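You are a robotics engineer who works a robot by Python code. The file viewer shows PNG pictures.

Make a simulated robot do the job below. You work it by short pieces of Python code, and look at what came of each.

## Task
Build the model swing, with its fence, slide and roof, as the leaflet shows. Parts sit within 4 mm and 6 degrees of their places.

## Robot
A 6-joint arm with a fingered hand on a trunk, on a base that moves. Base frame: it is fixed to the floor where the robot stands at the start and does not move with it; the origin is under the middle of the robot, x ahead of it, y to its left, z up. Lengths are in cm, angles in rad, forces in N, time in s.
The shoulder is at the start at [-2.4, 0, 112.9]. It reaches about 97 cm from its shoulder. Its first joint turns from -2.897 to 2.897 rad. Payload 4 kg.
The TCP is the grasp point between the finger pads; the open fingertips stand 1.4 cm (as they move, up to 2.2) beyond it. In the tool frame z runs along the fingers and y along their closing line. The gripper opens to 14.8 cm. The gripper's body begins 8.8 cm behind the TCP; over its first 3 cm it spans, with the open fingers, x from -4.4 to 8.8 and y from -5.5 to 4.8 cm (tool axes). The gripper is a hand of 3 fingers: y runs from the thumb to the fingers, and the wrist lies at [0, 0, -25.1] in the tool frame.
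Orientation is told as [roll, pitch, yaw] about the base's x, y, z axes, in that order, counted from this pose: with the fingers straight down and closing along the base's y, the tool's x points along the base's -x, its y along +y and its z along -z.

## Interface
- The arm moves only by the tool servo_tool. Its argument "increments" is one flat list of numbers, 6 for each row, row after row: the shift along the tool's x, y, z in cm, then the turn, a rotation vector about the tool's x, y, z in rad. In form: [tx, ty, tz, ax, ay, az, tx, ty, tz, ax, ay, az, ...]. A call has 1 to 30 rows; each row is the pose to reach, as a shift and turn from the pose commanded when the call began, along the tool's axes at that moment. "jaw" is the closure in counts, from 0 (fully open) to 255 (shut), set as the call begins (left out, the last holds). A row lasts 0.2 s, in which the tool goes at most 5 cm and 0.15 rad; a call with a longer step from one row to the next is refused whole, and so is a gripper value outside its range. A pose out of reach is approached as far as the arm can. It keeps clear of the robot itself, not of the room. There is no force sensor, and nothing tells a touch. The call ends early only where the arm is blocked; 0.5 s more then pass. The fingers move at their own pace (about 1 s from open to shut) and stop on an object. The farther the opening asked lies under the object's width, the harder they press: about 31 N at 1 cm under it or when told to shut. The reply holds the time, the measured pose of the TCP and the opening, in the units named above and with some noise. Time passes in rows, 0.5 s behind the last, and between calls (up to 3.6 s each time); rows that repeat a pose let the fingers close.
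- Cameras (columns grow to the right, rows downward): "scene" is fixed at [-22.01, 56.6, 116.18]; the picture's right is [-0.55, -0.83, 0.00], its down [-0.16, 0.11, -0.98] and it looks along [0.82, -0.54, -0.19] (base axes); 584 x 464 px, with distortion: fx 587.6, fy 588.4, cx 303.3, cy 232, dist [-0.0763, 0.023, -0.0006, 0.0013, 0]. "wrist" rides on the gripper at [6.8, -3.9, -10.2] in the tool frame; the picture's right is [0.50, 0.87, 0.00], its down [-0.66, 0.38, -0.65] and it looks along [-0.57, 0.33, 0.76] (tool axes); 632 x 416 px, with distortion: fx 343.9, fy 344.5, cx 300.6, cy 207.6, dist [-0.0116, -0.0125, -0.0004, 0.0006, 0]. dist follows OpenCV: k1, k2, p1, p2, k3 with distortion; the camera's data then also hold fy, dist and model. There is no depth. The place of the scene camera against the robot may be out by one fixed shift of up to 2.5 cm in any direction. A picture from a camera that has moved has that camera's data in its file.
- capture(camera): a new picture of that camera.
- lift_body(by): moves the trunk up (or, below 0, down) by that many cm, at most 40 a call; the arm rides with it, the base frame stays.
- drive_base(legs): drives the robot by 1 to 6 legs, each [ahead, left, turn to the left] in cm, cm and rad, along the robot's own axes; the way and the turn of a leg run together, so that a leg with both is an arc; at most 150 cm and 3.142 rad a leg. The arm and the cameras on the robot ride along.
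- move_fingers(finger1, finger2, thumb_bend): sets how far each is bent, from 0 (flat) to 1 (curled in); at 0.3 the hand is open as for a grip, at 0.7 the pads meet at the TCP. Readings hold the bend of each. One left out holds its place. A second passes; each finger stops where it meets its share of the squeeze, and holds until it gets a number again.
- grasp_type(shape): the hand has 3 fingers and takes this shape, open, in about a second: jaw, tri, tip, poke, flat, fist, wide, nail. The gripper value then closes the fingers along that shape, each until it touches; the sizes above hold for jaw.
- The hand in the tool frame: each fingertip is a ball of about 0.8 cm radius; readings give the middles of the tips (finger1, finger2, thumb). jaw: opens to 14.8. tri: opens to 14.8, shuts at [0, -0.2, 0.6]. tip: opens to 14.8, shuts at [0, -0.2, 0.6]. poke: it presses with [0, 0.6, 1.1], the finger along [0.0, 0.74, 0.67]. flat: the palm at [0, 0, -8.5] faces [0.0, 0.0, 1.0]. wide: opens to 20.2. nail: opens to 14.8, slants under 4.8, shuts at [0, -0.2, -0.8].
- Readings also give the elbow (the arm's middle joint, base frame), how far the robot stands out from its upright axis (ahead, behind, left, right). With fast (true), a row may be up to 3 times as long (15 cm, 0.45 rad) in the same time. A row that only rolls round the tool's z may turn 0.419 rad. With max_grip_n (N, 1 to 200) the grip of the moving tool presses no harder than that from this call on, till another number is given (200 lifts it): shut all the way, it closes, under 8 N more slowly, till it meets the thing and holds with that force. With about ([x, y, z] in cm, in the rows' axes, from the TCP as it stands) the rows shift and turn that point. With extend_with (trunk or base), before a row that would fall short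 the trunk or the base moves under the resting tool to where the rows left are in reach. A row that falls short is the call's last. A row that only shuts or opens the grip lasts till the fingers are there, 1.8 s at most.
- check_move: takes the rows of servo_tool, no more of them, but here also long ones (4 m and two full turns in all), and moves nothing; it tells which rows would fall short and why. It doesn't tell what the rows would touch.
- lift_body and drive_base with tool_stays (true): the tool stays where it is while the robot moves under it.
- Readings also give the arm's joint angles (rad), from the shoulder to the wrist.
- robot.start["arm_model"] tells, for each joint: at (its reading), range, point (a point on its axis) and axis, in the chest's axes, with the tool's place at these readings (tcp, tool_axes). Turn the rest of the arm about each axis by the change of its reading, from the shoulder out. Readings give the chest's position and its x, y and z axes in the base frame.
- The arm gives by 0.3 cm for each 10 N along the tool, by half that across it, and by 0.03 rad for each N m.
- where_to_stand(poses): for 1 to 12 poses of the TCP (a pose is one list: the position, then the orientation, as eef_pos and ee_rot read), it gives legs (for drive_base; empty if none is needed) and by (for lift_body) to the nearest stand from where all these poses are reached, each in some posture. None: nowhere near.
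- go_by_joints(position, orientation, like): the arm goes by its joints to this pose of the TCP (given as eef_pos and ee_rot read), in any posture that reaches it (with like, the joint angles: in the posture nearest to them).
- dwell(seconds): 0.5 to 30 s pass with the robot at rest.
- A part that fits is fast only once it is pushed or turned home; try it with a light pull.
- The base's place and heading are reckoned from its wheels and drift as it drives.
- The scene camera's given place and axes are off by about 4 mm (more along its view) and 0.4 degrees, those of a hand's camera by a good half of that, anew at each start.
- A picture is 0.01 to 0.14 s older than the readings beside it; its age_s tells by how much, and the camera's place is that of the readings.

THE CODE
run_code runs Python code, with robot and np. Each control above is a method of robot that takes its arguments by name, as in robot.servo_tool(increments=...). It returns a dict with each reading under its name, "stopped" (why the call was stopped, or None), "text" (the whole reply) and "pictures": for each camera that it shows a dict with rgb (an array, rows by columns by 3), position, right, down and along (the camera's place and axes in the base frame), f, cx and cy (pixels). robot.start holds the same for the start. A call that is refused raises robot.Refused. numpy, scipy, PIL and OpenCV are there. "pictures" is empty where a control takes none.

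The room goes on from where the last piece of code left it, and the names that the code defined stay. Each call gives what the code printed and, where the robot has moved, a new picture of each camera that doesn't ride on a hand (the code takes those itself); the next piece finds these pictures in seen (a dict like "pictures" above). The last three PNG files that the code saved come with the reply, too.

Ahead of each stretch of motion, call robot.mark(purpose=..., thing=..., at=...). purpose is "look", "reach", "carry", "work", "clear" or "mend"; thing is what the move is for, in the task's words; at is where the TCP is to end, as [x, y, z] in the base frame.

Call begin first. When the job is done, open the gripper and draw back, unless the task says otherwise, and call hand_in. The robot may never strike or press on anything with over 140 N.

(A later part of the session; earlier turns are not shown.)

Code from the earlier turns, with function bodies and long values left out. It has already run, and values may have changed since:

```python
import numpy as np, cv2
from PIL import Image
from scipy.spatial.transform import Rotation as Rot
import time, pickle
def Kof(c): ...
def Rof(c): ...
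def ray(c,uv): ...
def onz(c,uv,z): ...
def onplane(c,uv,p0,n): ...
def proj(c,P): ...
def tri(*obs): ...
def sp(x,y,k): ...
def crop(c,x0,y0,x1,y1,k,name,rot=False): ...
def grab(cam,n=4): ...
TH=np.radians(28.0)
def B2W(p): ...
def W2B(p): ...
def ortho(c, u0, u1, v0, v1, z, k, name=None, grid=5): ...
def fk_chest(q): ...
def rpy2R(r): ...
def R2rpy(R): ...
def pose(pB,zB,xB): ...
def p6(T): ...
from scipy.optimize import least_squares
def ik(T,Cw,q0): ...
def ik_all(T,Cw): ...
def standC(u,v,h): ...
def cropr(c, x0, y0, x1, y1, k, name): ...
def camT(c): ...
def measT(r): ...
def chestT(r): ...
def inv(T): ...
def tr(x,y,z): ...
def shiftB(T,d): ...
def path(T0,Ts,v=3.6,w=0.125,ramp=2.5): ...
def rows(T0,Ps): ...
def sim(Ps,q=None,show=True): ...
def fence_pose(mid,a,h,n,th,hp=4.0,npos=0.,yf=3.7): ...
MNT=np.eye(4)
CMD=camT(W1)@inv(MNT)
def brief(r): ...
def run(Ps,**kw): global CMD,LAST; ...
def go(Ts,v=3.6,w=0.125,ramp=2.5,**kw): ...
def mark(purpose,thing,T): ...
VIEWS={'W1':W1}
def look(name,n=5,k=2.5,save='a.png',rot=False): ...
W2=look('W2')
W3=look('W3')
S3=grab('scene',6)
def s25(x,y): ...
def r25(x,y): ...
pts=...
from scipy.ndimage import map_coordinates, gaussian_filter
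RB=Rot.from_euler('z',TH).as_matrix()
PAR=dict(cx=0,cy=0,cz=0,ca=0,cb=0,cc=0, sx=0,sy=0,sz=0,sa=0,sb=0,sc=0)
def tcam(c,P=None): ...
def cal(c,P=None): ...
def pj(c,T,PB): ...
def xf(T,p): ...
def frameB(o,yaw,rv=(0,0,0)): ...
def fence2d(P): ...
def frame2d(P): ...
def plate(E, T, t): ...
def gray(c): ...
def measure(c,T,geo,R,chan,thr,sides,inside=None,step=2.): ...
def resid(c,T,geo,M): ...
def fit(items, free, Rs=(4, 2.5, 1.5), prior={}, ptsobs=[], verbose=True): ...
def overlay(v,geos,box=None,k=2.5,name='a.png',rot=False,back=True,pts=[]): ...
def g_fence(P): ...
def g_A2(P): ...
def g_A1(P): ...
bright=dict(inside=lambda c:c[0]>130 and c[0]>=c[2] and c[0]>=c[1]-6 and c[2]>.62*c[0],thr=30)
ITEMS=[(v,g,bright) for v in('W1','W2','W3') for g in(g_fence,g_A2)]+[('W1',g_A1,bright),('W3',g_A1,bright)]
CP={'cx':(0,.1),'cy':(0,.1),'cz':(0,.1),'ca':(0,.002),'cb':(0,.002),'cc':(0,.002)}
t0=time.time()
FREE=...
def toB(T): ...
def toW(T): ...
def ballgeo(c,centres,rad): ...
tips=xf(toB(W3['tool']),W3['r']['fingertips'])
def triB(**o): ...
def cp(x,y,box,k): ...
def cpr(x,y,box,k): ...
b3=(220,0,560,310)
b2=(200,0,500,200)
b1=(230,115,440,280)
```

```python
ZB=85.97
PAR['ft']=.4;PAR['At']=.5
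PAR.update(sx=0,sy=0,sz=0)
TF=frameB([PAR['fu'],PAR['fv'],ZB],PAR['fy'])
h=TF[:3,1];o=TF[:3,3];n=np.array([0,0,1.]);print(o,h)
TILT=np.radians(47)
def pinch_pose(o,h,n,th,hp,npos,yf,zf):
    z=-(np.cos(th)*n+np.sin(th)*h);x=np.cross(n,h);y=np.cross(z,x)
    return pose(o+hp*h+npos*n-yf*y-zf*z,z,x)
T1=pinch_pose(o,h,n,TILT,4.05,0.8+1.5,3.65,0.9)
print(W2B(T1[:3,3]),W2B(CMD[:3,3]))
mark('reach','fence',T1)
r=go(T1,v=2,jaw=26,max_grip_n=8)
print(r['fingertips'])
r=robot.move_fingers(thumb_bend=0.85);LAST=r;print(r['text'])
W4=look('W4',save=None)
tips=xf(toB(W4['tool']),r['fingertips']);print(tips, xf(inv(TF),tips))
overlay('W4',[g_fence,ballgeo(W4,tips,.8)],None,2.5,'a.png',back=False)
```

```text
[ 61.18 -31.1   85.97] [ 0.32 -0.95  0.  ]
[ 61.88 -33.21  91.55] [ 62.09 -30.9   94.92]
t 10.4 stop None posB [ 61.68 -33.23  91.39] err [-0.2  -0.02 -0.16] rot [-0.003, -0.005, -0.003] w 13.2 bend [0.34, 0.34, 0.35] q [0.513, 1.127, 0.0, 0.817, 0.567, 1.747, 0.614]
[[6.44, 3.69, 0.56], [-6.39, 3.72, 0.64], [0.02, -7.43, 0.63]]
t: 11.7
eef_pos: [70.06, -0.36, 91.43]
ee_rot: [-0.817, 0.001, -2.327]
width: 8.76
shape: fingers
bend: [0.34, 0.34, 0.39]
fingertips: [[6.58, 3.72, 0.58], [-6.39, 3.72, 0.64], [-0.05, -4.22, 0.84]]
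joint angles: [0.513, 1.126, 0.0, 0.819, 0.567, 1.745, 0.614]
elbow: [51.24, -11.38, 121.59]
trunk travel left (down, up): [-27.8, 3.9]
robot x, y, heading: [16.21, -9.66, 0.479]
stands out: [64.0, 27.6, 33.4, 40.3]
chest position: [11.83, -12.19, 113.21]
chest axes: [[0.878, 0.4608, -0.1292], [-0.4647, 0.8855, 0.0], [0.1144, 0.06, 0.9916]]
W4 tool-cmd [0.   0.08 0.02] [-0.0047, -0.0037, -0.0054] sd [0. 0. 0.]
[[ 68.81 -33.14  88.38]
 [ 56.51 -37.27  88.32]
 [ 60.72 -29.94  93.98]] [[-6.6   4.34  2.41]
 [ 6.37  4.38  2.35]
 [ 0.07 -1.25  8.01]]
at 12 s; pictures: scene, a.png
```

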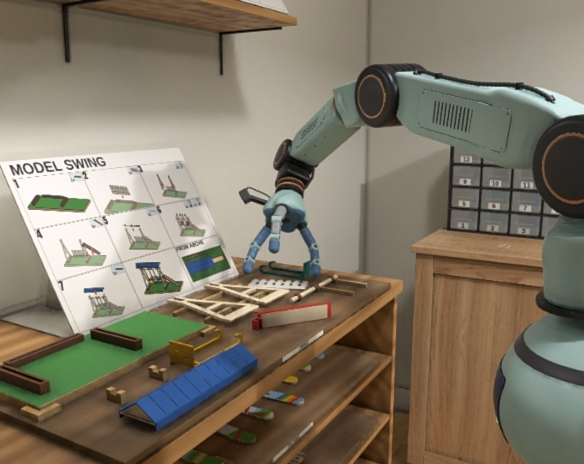

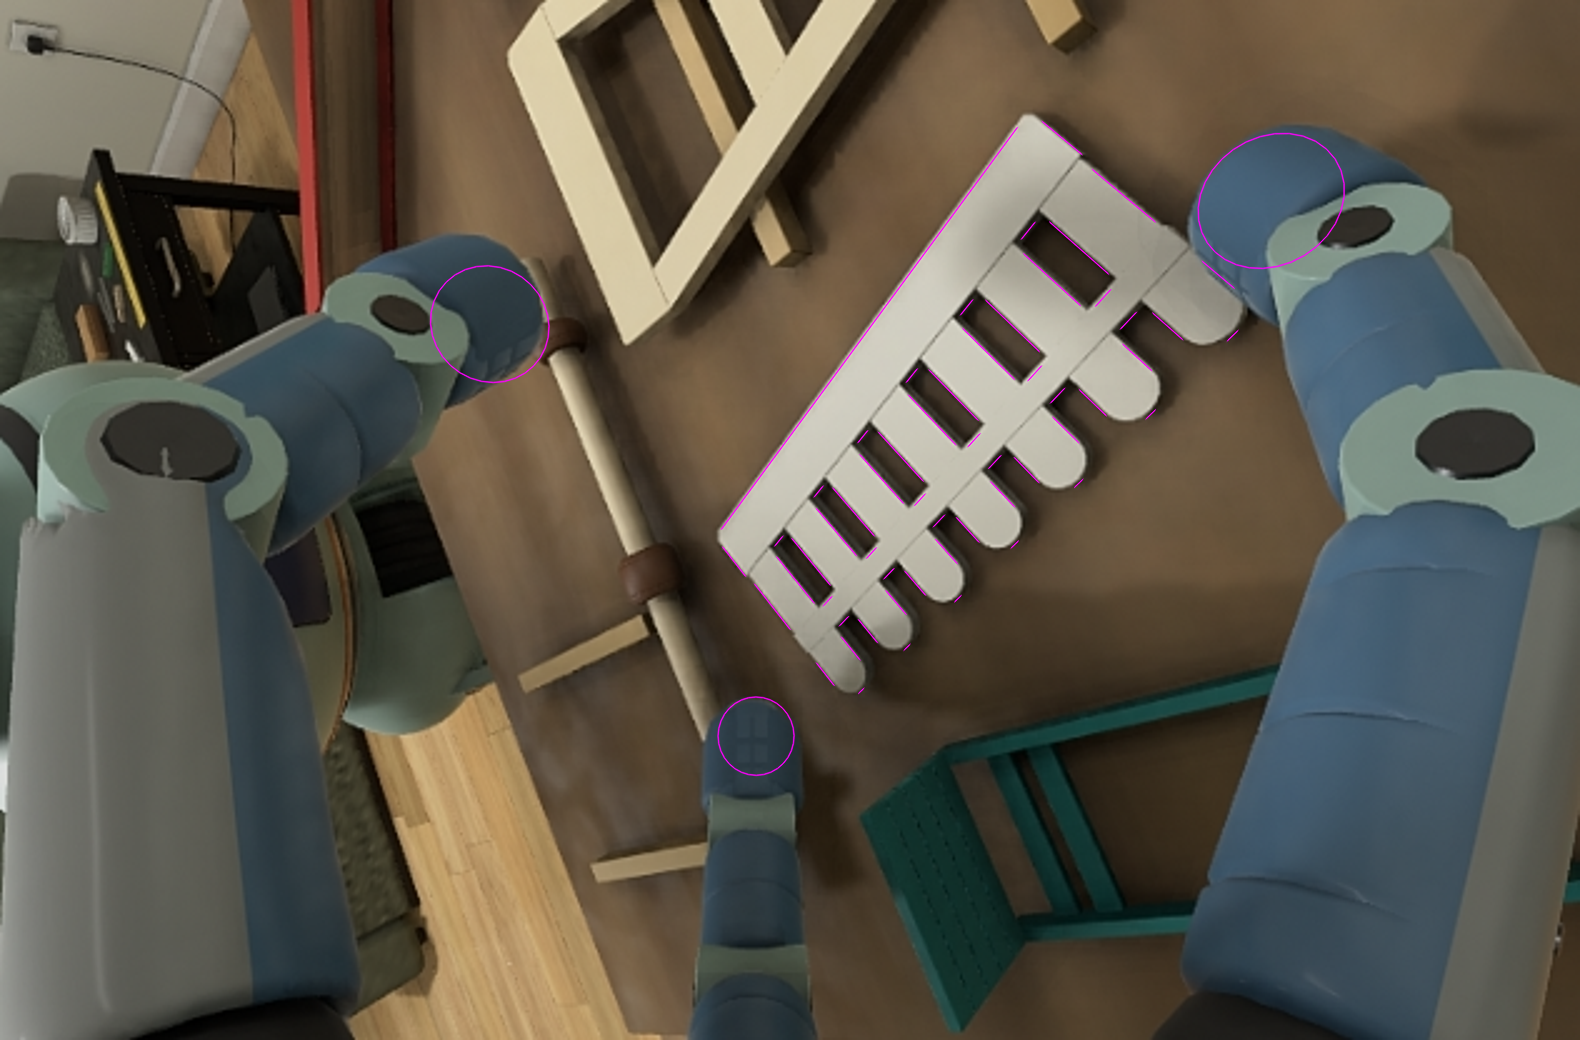

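```python
W5=look('W5',save=None)
overlay('W5',[g_fence,ballgeo(W5,tips,.8)],None,2.5,'a.png',back=False)
S5=grab('scene',6);crop(S5,200,160,380,320,7,'b.png')
print(robot.check_move(increments=[0,0,0,0,0,0])['text'])
```

```text
W5 tool-cmd [0.   0.08 0.02] [-0.0047, -0.0037, -0.0054] sd [0. 0. 0.]
every row is in reach
fingertips at the last pose, as now bent (base frame): [[76.0, 2.9, 88.4], [67.1, -6.5, 88.4], [67.5, 2.0, 94.0]]
at 12 s; pictures: scene, a.png, b.png
```

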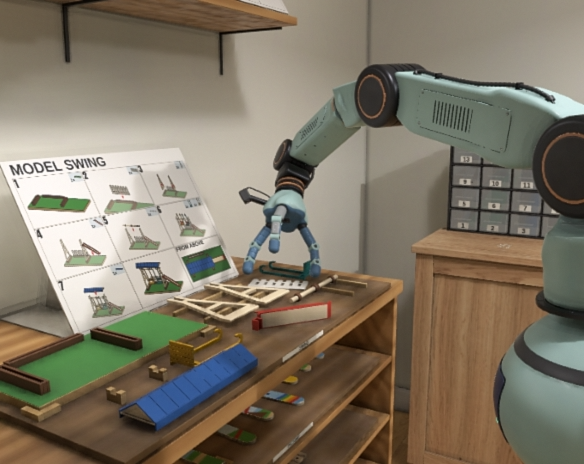

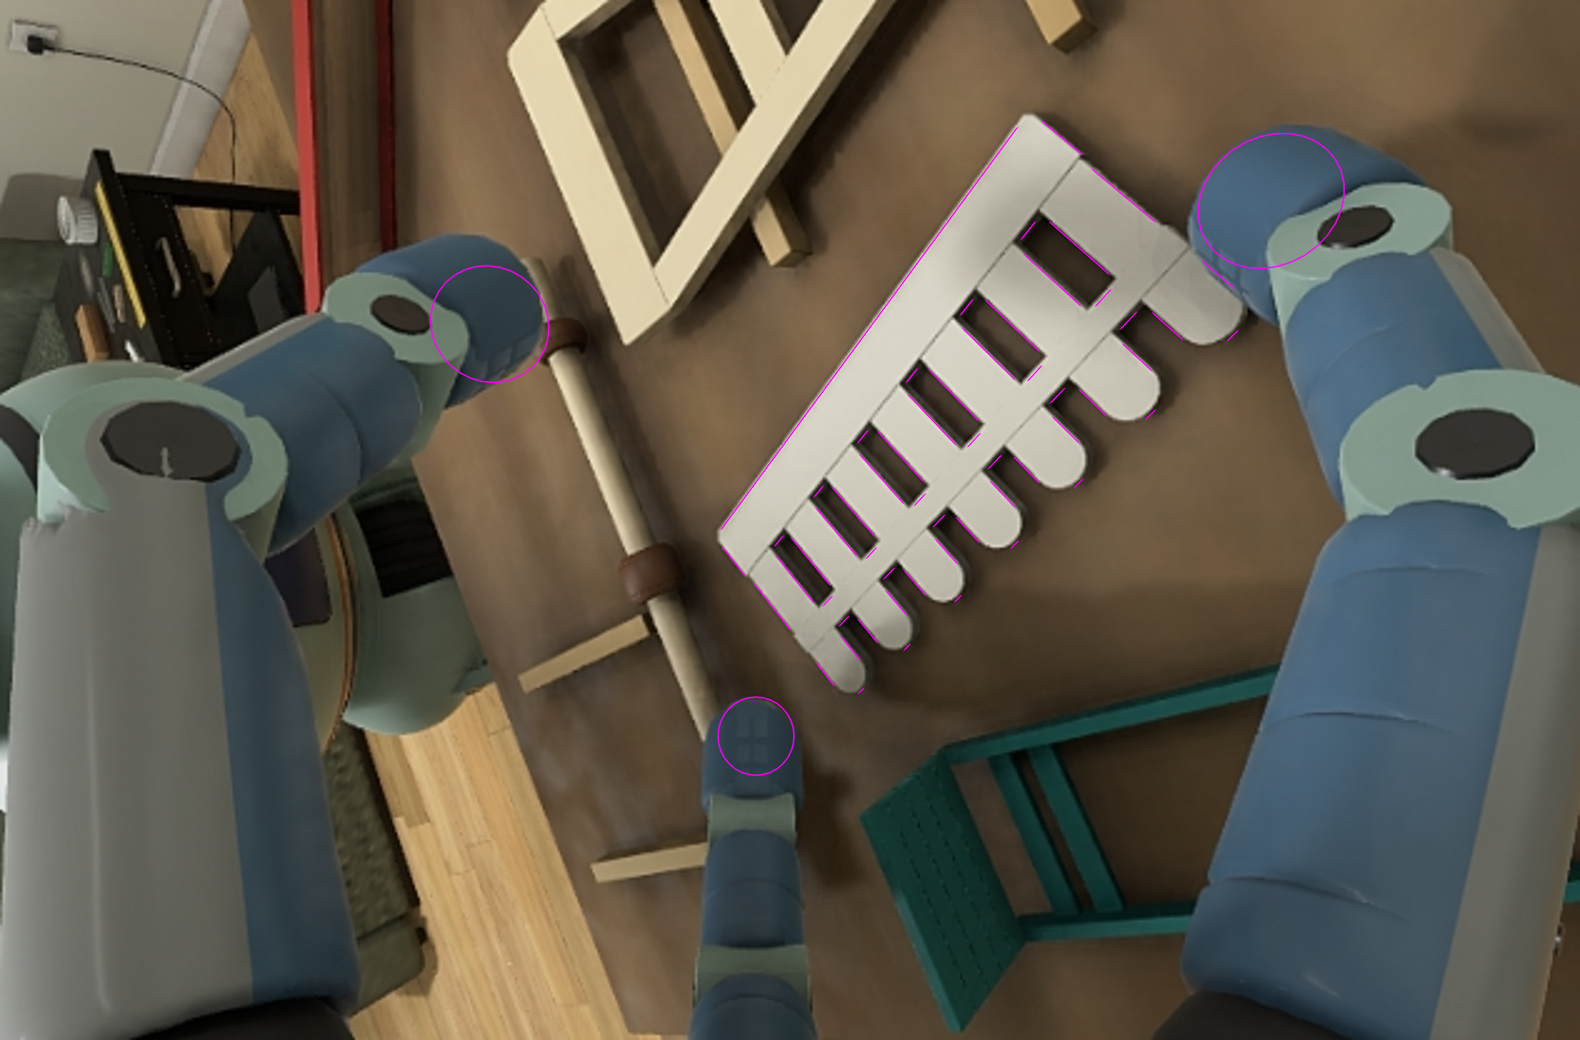

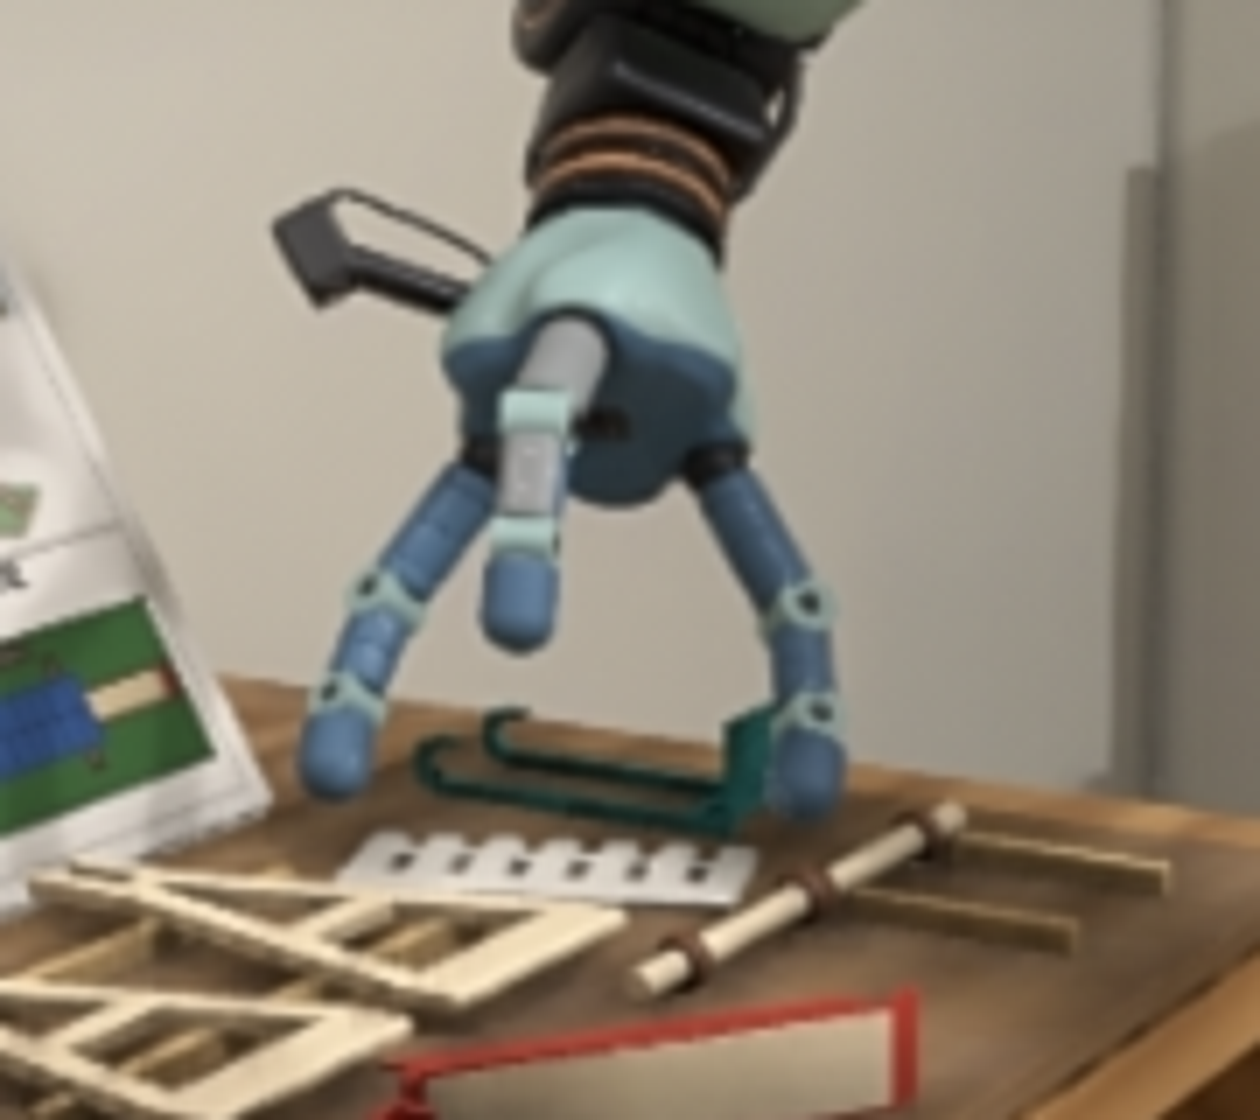

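```python
ITEMS+=[('W5',g_fence,bright),('W5',g_A2,bright)]
fit(ITEMS,FREE,Rs=(2.5,1.5),prior=CP)
ZB=PAR['fz']-.4
TF=frameB([PAR['fu'],PAR['fv'],ZB],PAR['fy']);h=TF[:3,1]
tp=xf(inv(TF),xf(toB(W5['tool']),[[6.47,3.72,.6],[-6.41,3.71,.6]]));print(tp)
d=np.array([0,4.05,0.76])-tp.mean(0);print(d)
T2=shiftB(CMD,TF[:3,:3]@d)
mark('reach','fence',T2)
r=go(T2,v=0.8,ramp=1.5);print(r['fingertips'])
W6=look('W6',save=None)
tips=xf(toB(W6['tool']),r['fingertips']);print(xf(inv(TF),tips))
overlay('W6',[g_fence,ballgeo(W6,tips,.8)],None,2.5,'a.png',back=False)
S6=grab('scene',6);crop(S6,200,180,380,320,7,'b.png')
```

```text
W1 g_fence 102 med 0.10 mean -0.04
W1 g_A2 98 med 0.11 mean -0.01
W2 g_fence 127 med 0.14 mean -0.03
W2 g_A2 213 med 0.09 mean -0.03
W3 g_fence 204 med 0.08 mean -0.05
W3 g_A2 189 med 0.11 mean 0.01
W1 g_A1 93 med 0.08 mean 0.07
W3 g_A1 18 med 0.13 mean 0.10
W5 g_fence 211 med 0.07 mean 0.07
W5 g_A2 124 med 0.19 mean -0.03
{'fu': (61.1238, 0.012), 'fv': (-31.1776, 0.017), 'fz': (86.5665, 0.032), 'fy': (3.4649, 0.001), 'Az': (87.4537, 0.026), 'A2u': (56.6821, 0.011), 'A2v': (-24.3195, 0.017), 'A2y': (-1.5997, 0.001), 'A1u': (56.9113, 0.017), 'A1v': (-14.4523, 0.032), 'A1y': (-1.5989, 0.003), 'cx': (-0.2367, 0.033), 'cy': (0.0426, 0.021), 'cz': (0.0037, 0.029), 'ca': (0.0069, 0.001), 'cb': (0.0001, 0.001), 'cc': (0.0023, 0.001), 'fL': (10.899, 0.021), 'fw': (1.0184, 0.009), 'fh1': (1.3471, 0.017), 'fh2': (3.033, 0.006), 'fh3': (3.6344, 0.019), 'fH': (4.9186, 0.012), 'fp': (1.6214, 0.002), 'AW': (7.9765, 0.012), 'Ab': (1.7624, 0.01), 'Ar0': (5.6292, 0.009), 'Ar1': (6.7292, 0.013), 'At0': (11.8781, 0.032), 'At1': (12.6622, 0.025), 'AH': (15.4141, 0.05), 'Afo': (2.3831, 0.011), 'Afi': (0.8691, 0.023), 'Alw': (1.0767, 0.01)}
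[[-6.55  4.29  2.2 ]
 [ 6.33  4.33  2.19]]
[ 0.11 -0.26 -1.44]
t 13.0 stop None posB [ 61.56 -33.03  90.24] err [-0.13 -0.03  0.12] rot [-0.003, -0.005, -0.003] w 6.45 bend [0.34, 0.34, 0.66] q [0.51, 1.136, 0.0, 0.836, 0.565, 1.721, 0.6]
[[6.58, 3.72, 0.58], [-6.52, 3.66, 0.61], [0.03, -0.97, 0.02]]
W6 tool-cmd [-0.03  0.04  0.04] [-0.0032, -0.0026, -0.0031] sd [0. 0. 0.]
[[-6.51  4.01  0.78]
 [ 6.59  3.97  0.8 ]
 [ 0.05  1.22  4.58]]
at 13 s; pictures: scene, a.png, b.png
```

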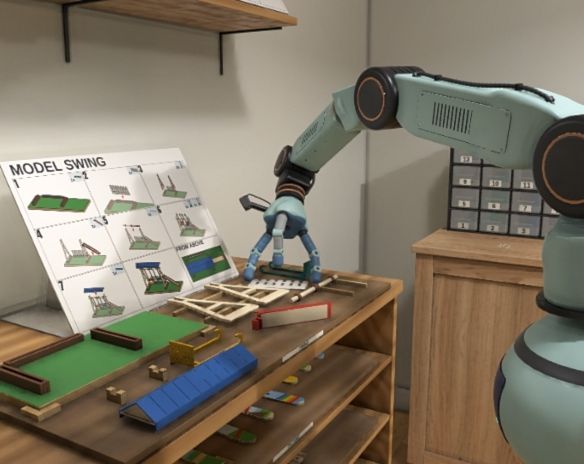

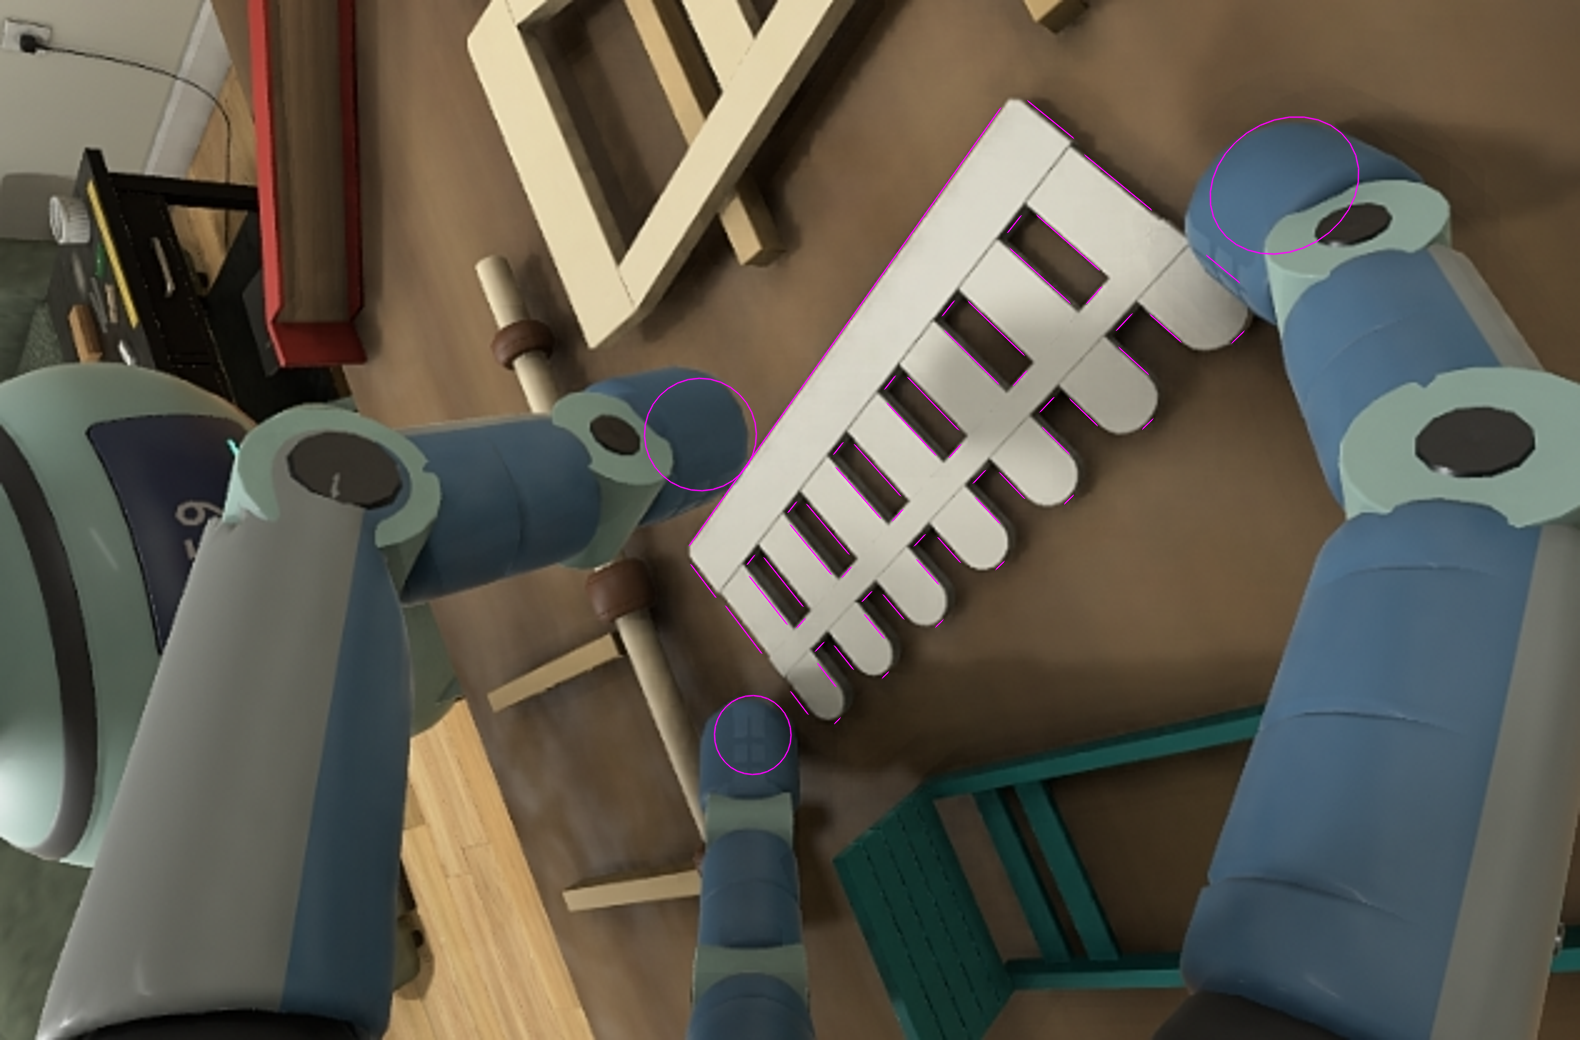

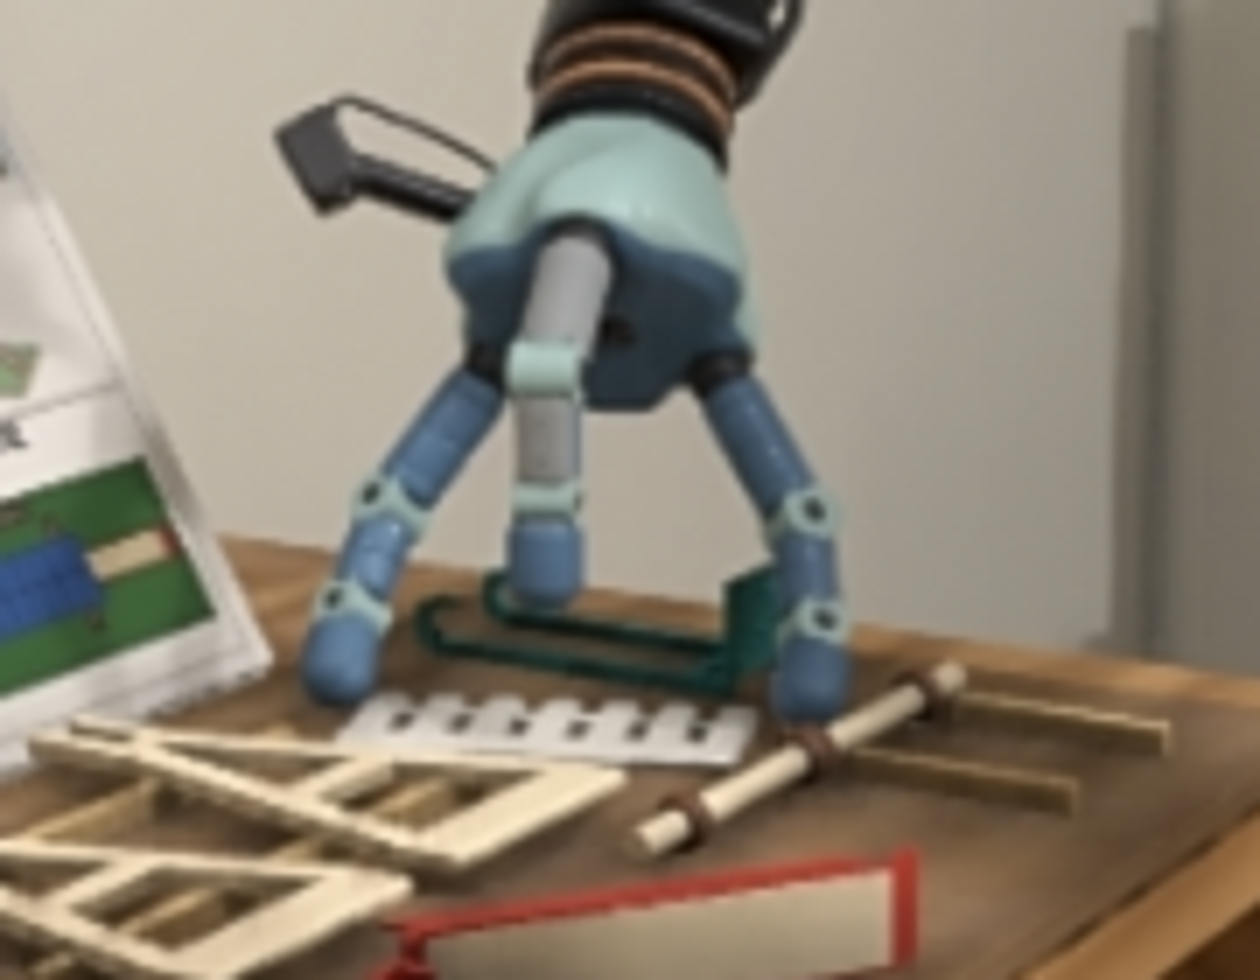

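```python
for k_,c_ in VIEWS.items(): c_['name']=k_
def vkeys(n): return ['V%s_%d'%(n,i) for i in range(6)]
def vdelta(n,P):
    D=np.eye(4)
    if 'V%s_0'%n in P:
        x=[P[k] for k in vkeys(n)];D[:3,3]=x[:3];D[:3,:3]=Rot.from_rotvec(x[3:]).as_matrix()
    return D
def ttool(c,P=None):
    P=PAR if P is None else P
    return c['tool']@tr(0,0,-10)@vdelta(c.get('name'),P)@tr(0,0,10)
def tcam(c,P=None):
    P=PAR if P is None else P
    if c['f']>500:
        T=camT(c).copy();T[:3,3]+=[P['sx'],P['sy'],P['sz']];T[:3,:3]=T[:3,:3]@Rot.from_rotvec([P['sa'],P['sb'],P['sc']]).as_matrix();return T
    D=np.eye(4);D[:3,:3]=Rot.from_rotvec([P['ca'],P['cb'],P['cc']]).as_matrix();D[:3,3]=MNT[:3,:3].T@np.array([P['cx'],P['cy'],P['cz']])
    return ttool(c,P)@MNT@D
def vfree(names,sp_=.02,sr=.0008):
    fr=[];pr={}
    for n in names:
        for i,k in enumerate(vkeys(n)):
            PAR.setdefault(k,0.);fr.append(k);pr[k]=(0,sp_ if i<3 else sr)
    return fr,pr
_look=look
def look(name,**kw):
    c=_look(name,**kw);c['name']=name;return c
ITEMS+=[('W6',g_fence,bright),('W6',g_A2,bright)]
fr,pr=vfree(['W1','W2','W3','W5','W6'])
CP={'cx':(0,.06),'cy':(0,.06),'cz':(0,.06),'ca':(0,.0015),'cb':(0,.0015),'cc':(0,.0015)}
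fit(ITEMS,FREE+fr,Rs=(2.5,1.5),prior={**CP,**pr})
TF=frameB([PAR['fu'],PAR['fv'],PAR['fz']-.4],PAR['fy'])
tips=xf(toB(ttool(W6)),W6['r']['fingertips']);print(xf(inv(TF),tips))
overlay('W6',[g_fence,ballgeo(W6,tips,.8)],None,2.5,'a.png',back=False)
tips=xf(toB(ttool(W3)),W3['r']['fingertips'])
overlay('W3',[g_fence,ballgeo(W3,tips,.8)],None,2.5,'b.png',back=False)
```

```text
W1 g_fence 104 med 0.07 mean -0.03
W1 g_A2 99 med 0.07 mean 0.02
W2 g_fence 139 med 0.09 mean 0.02
W2 g_A2 215 med 0.05 mean -0.03
W3 g_fence 210 med 0.08 mean -0.01
W3 g_A2 190 med 0.08 mean 0.02
W1 g_A1 93 med 0.06 mean 0.02
W3 g_A1 17 med 0.05 mean -0.00
W5 g_fence 216 med 0.04 mean 0.00
W5 g_A2 123 med 0.08 mean -0.00
W6 g_fence 225 med 0.08 mean 0.01
W6 g_A2 117 med 0.10 mean -0.01
{'fu': (61.2096, 0.023), 'fv': (-31.0847, 0.036), 'fz': (86.3959, 0.068), 'fy': (3.4657, 0.002), 'Az': (87.2813, 0.067), 'A2u': (56.7188, 0.021), 'A2v': (-24.1242, 0.044), 'A2y': (-1.5995, 0.002), 'A1u': (56.9748, 0.037), 'A1v': (-14.1535, 0.061), 'A1y': (-1.5992, 0.003), 'cx': (0.0508, 0.047), 'cy': (-0.0315, 0.031), 'cz': (0.0401, 0.061), 'ca': (0.0008, 0.001), 'cb': (0.0001, 0.001), 'cc': (0.0035, 0.002), 'fL': (11.0261, 0.031), 'fw': (1.0147, 0.009), 'fh1': (1.3077, 0.018), 'fh2': (3.0618, 0.008), 'fh3': (3.6312, 0.018), 'fH': (4.9648, 0.015), 'fp': (1.6428, 0.004), 'AW': (8.0207, 0.022), 'Ab': (1.7804, 0.011), 'Ar0': (5.698, 0.015), 'Ar1': (6.7891, 0.019), 'At0': (11.9793, 0.04), 'At1': (12.7823, 0.038), 'AH': (15.5738, 0.054), 'Afo': (2.4039, 0.012), 'Afi': (0.87, 0.023), 'Alw': (1.0553, 0.013), 'VW1_0': (0.0016, 0.01), 'VW1_1': (-0.0061, 0.014), 'VW1_2': (0.0015, 0.01), 'VW1_3': (0.0004, 0.001), 'VW1_4': (0.0001, 0.0), 'VW1_5': (0.0002, 0.001), 'VW2_0': (0.0242, 0.038), 'VW2_1': (0.021, 0.033), 'VW2_2': (0.0142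, 0.021), 'VW2_3': (-0.0002, 0.001), 'VW2_4': (0.0008, 0.001), 'VW2_5': (-0.0, 0.0), 'VW3_0': (0.0012, 0.009), 'VW3_1': (-0.0141, 0.017), 'VW3_2': (0.005, 0.01), 'VW3_3': (0.0002, 0.0), 'VW3_4': (0.0011, 0.001), 'VW3_5': (-0.0001, 0.0), 'VW5_0': (-0.0083, 0.011), 'VW5_1': (0.0317, 0.017), 'VW5_2': (-0.0026, 0.009), 'VW5_3': (-0.0003, 0.001), 'VW5_4': (-0.0003, 0.001), 'VW5_5': (0.0002, 0.0), 'VW6_0': (-0.0022, 0.009), 'VW6_1': (-0.0077, 0.015), 'VW6_2': (-0.0921, 0.014), 'VW6_3': (-0.0001, 0.0), 'VW6_4': (-0.0018, 0.001), 'VW6_5': (-0.0001, 0.0)}
[[-6.38  4.13  1.01]
 [ 6.72  4.09  1.04]
 [ 0.18  1.34  4.82]]
at 13 s; pictures: a.png, b.png
```

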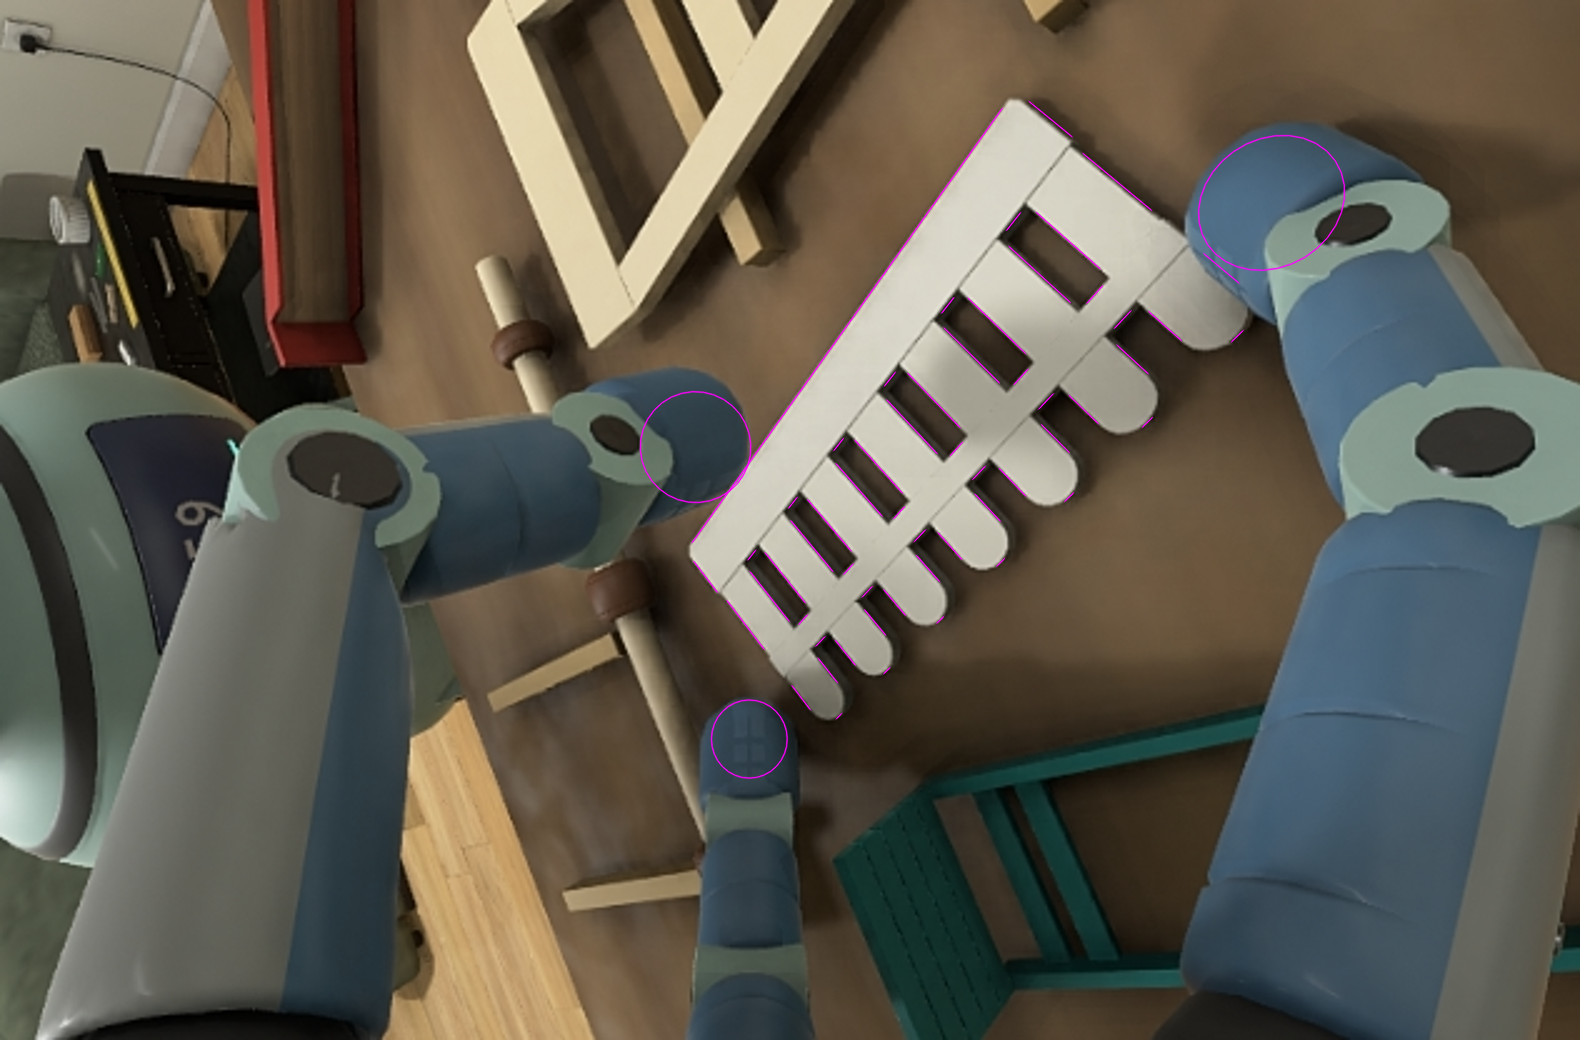

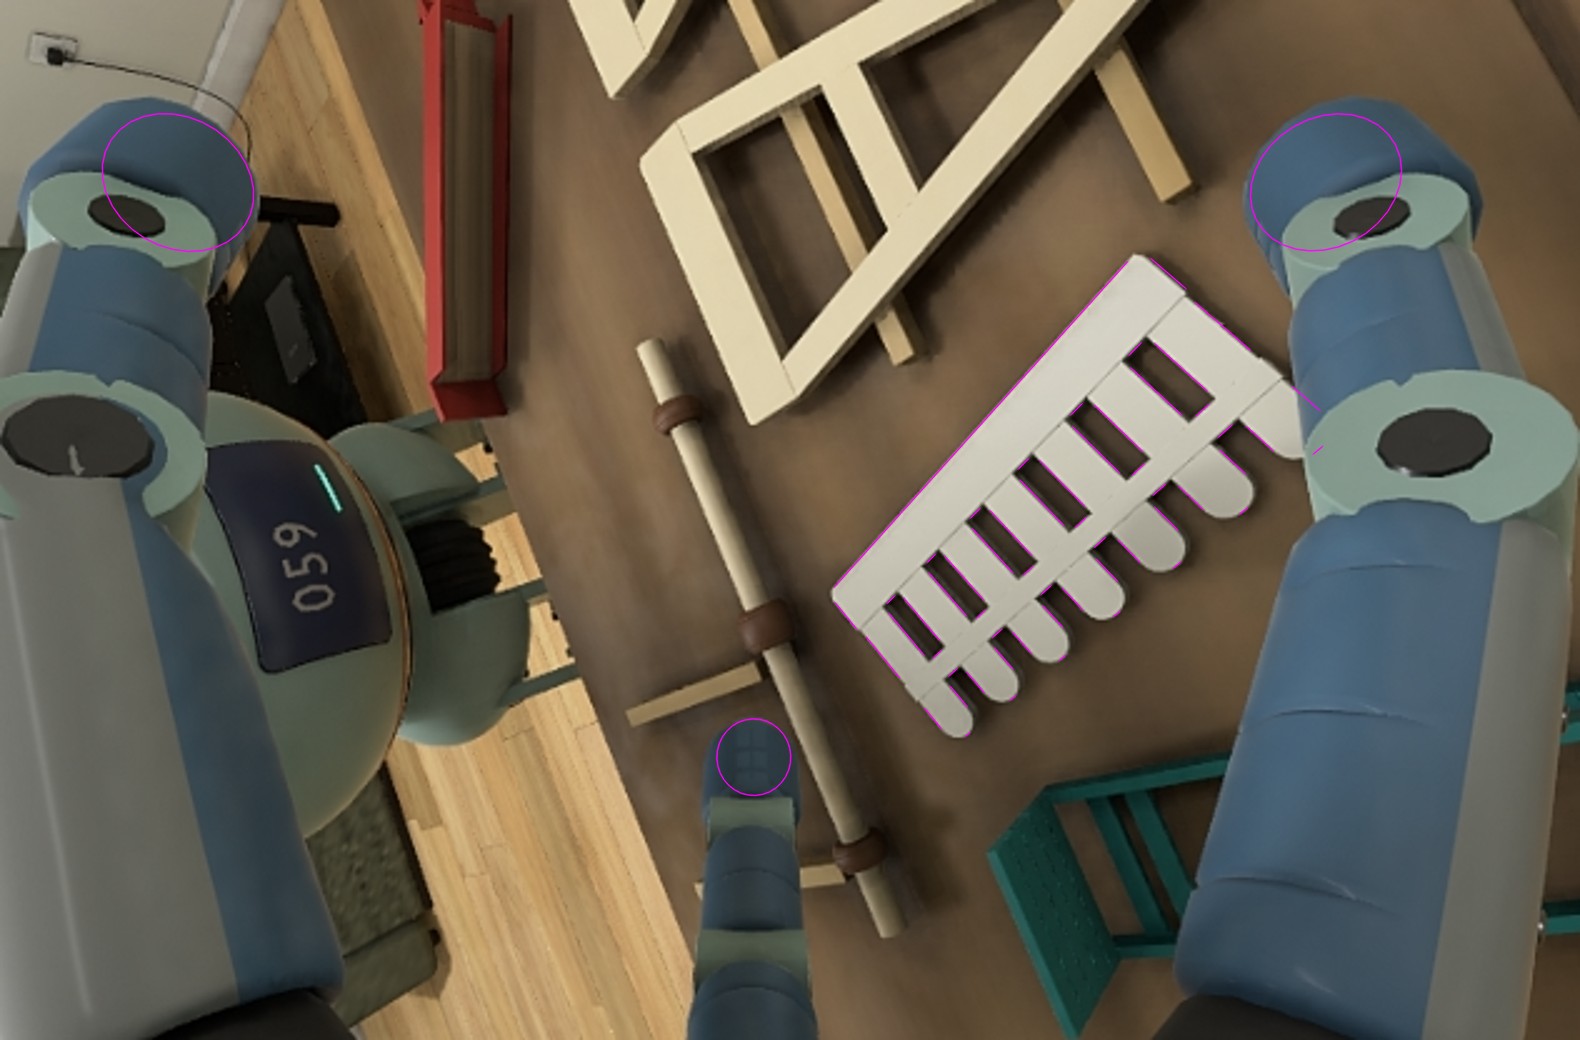

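```python
for nme in('W3','W5','W6'):
    c=cal(VIEWS[nme]);im=ortho(c,53,68,-46,-32,89.28,40,None,grid=1)
    globals()['im_'+nme]=im
Image.fromarray(np.hstack([im_W3,im_W5,im_W6])).save('a.png')
d=np.abs(S6['rgb'].astype(int)-S5['rgb'].astype(int)).sum(2)
Image.fromarray(np.hstack([S5['rgb'][240:300,250:330],S6['rgb'][240:300,250:330]])).resize((1600,600),Image.BICUBIC).save('b.png')
Image.fromarray(np.hstack([W5['rgb'][260:416,250:450],W6['rgb'][260:416,250:450]])).resize((1600,624),Image.BICUBIC).save('c.png')
```

```text
at 13 s; pictures: a.png, b.png, c.png
```

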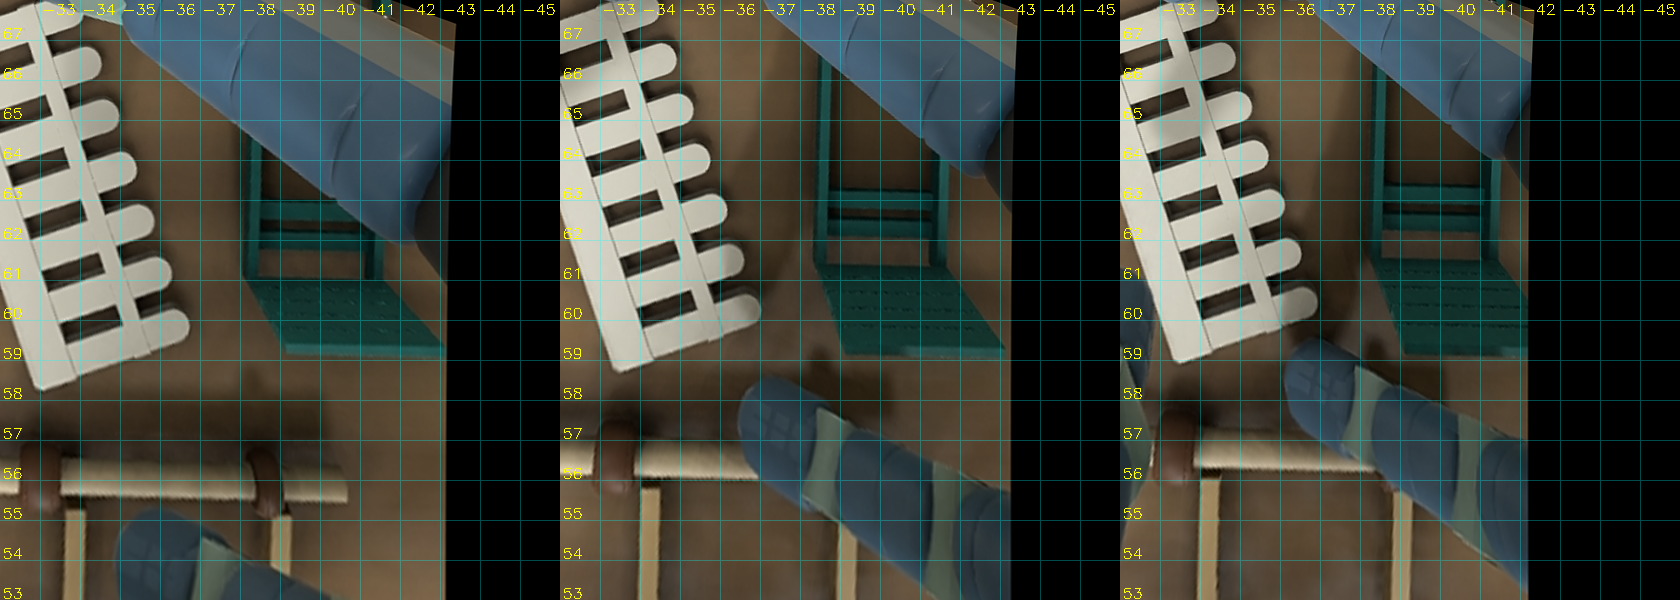

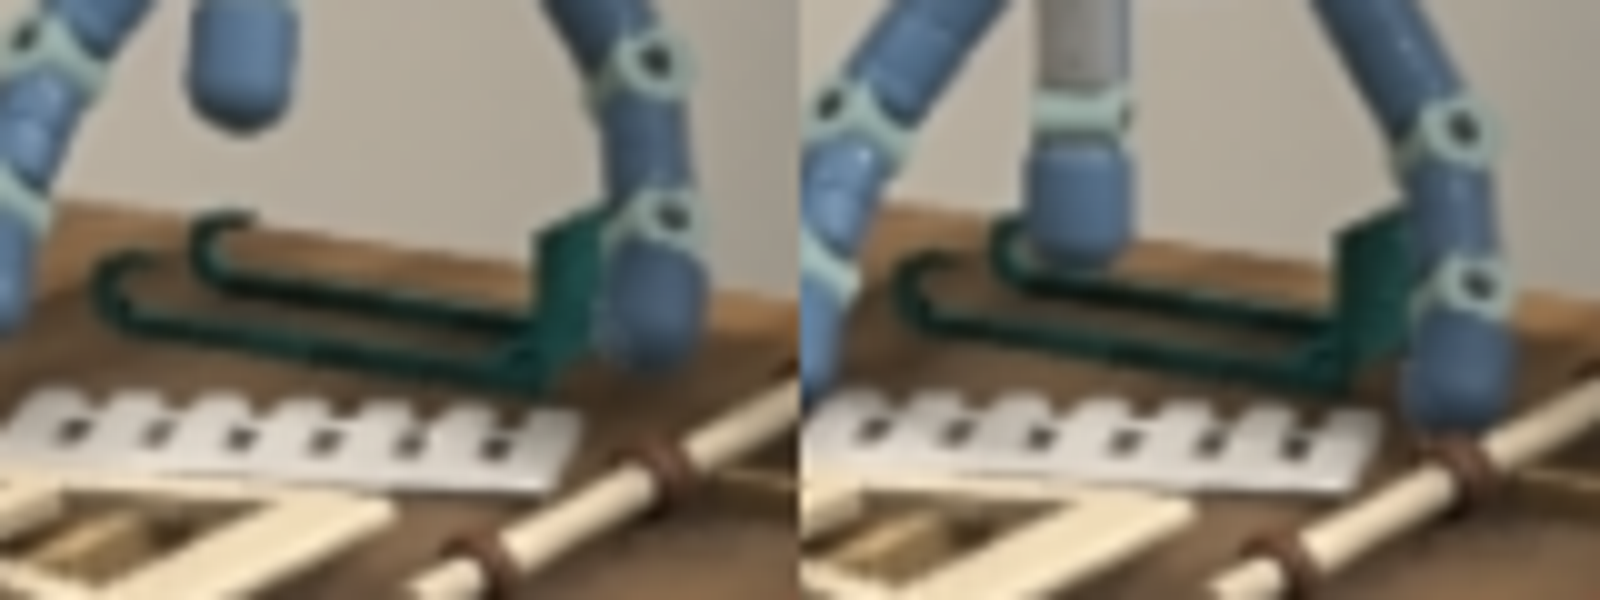

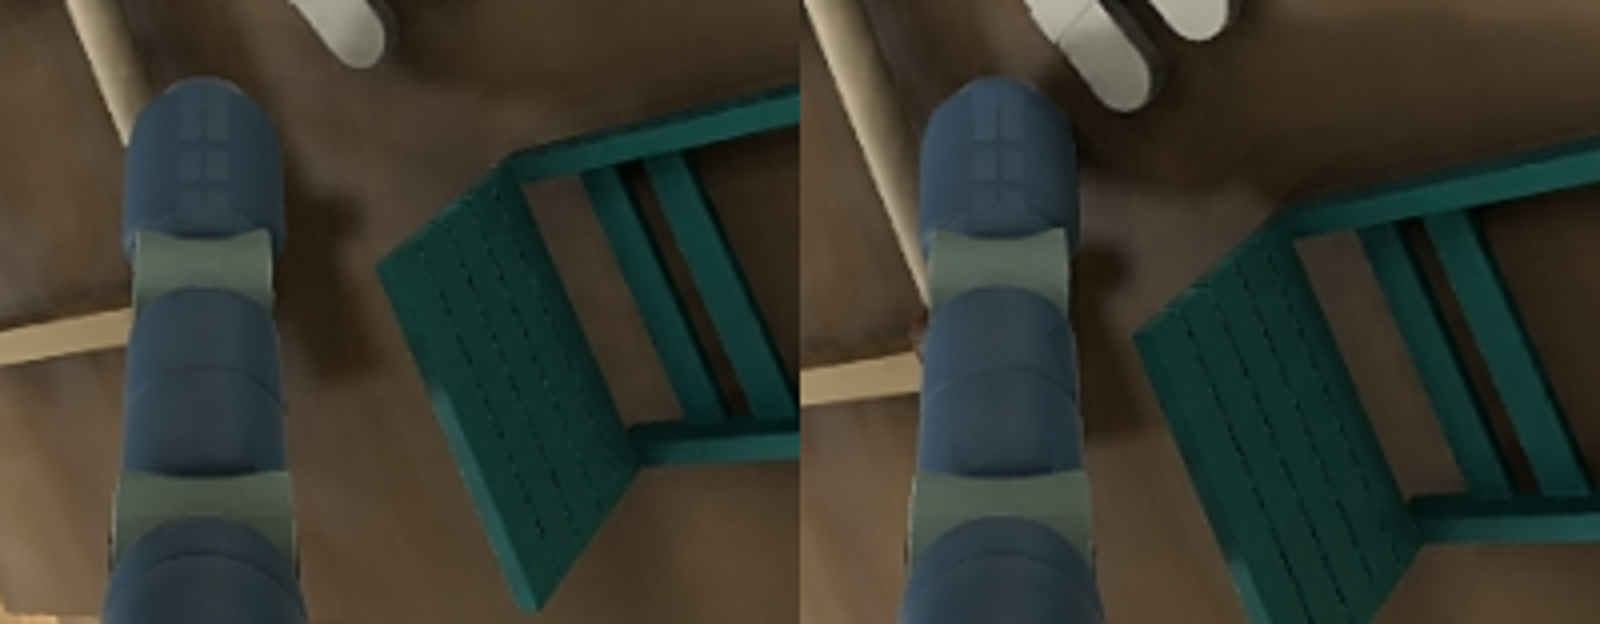

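```python
ZB=PAR['fz']-.4
T2=shiftB(CMD,TF[:3,:3]@np.array([-0.15,0,-0.15]))
mark('reach','fence',T2)
r=go(T2,v=0.8,ramp=1,max_grip_n=12);print(r['fingertips'])
W7=look('W7',save=None)
r=robot.move_fingers(finger1=0.6,finger2=0.6);LAST=r;brief(r);print(r['fingertips'])
W8=look('W8',save=None)
fr,pr=vfree(['W7','W8'],.1,.003)
fit([(v,g_A2,bright) for v in('W7','W8')]+[('W7',g_fence,bright)],fr,prior=pr)
for c in (W7,W8):
    tips=xf(toB(ttool(c)),c['r']['fingertips']);print(xf(inv(TF),tips))
overlay('W8',[g_fence,ballgeo(W8,tips,.8)],None,2.5,'a.png',back=False)
S6=grab('scene',6);crop(S6,220,240,340,310,10,'b.png')
```

```text
t 13.7 stop None posB [ 61.6  -33.07  90.11] err [-0.22 -0.13  0.14] rot [-0.005, -0.0, -0.003] w 5.58 bend [0.35, 0.34, 0.78] q [0.51, 1.138, 0.0, 0.833, 0.565, 1.719, 0.602]
[[6.41, 3.61, 0.61], [-6.5, 3.57, 0.62], [-0.02, 0.82, -0.64]]
W7 tool-cmd [-0.13  0.   -0.05] [-0.0053, -0.0013, -0.0028] sd [0. 0. 0.]
t 15.0 stop None posB [ 61.57 -32.99  90.01] err [-0.26 -0.04  0.04] rot [-0.004, -0.005, -0.004] w 4.47 bend [0.41, 0.4, 0.87] q [0.508, 1.141, 0.0, 0.831, 0.565, 1.721, 0.602]
[[5.37, 3.0, 0.87], [-5.53, 3.01, 0.81], [-0.02, 1.33, -1.2]]
W8 tool-cmd [-0.    0.03 -0.11] [-0.0054, -0.0032, -0.0035] sd [0. 0. 0.]
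W7 g_A2 117 med 0.09 mean -0.01
W8 g_A2 119 med 0.05 mean -0.00
W7 g_fence 180 med 0.07 mean 0.00
{'VW7_0': (0.0139, 0.014), 'VW7_1': (-0.0214, 0.014), 'VW7_2': (-0.0974, 0.01), 'VW7_3': (-0.0014, 0.001), 'VW7_4': (-0.003, 0.001), 'VW7_5': (-0.0004, 0.001), 'VW8_0': (-0.0665, 0.035), 'VW8_1': (-0.0306, 0.028), 'VW8_2': (0.0037, 0.032), 'VW8_3': (-0.0015, 0.002), 'VW8_4': (-0.0014, 0.002), 'VW8_5': (0.0002, 0.001)}
[[-6.26  4.09  1.03]
 [ 6.65  4.08  1.06]
 [ 0.17  3.1   3.92]]
[[-5.28  3.47  1.25]
 [ 5.62  3.54  1.29]
 [ 0.11  3.84  3.88]]
at 15 s; pictures: scene, a.png, b.png
```

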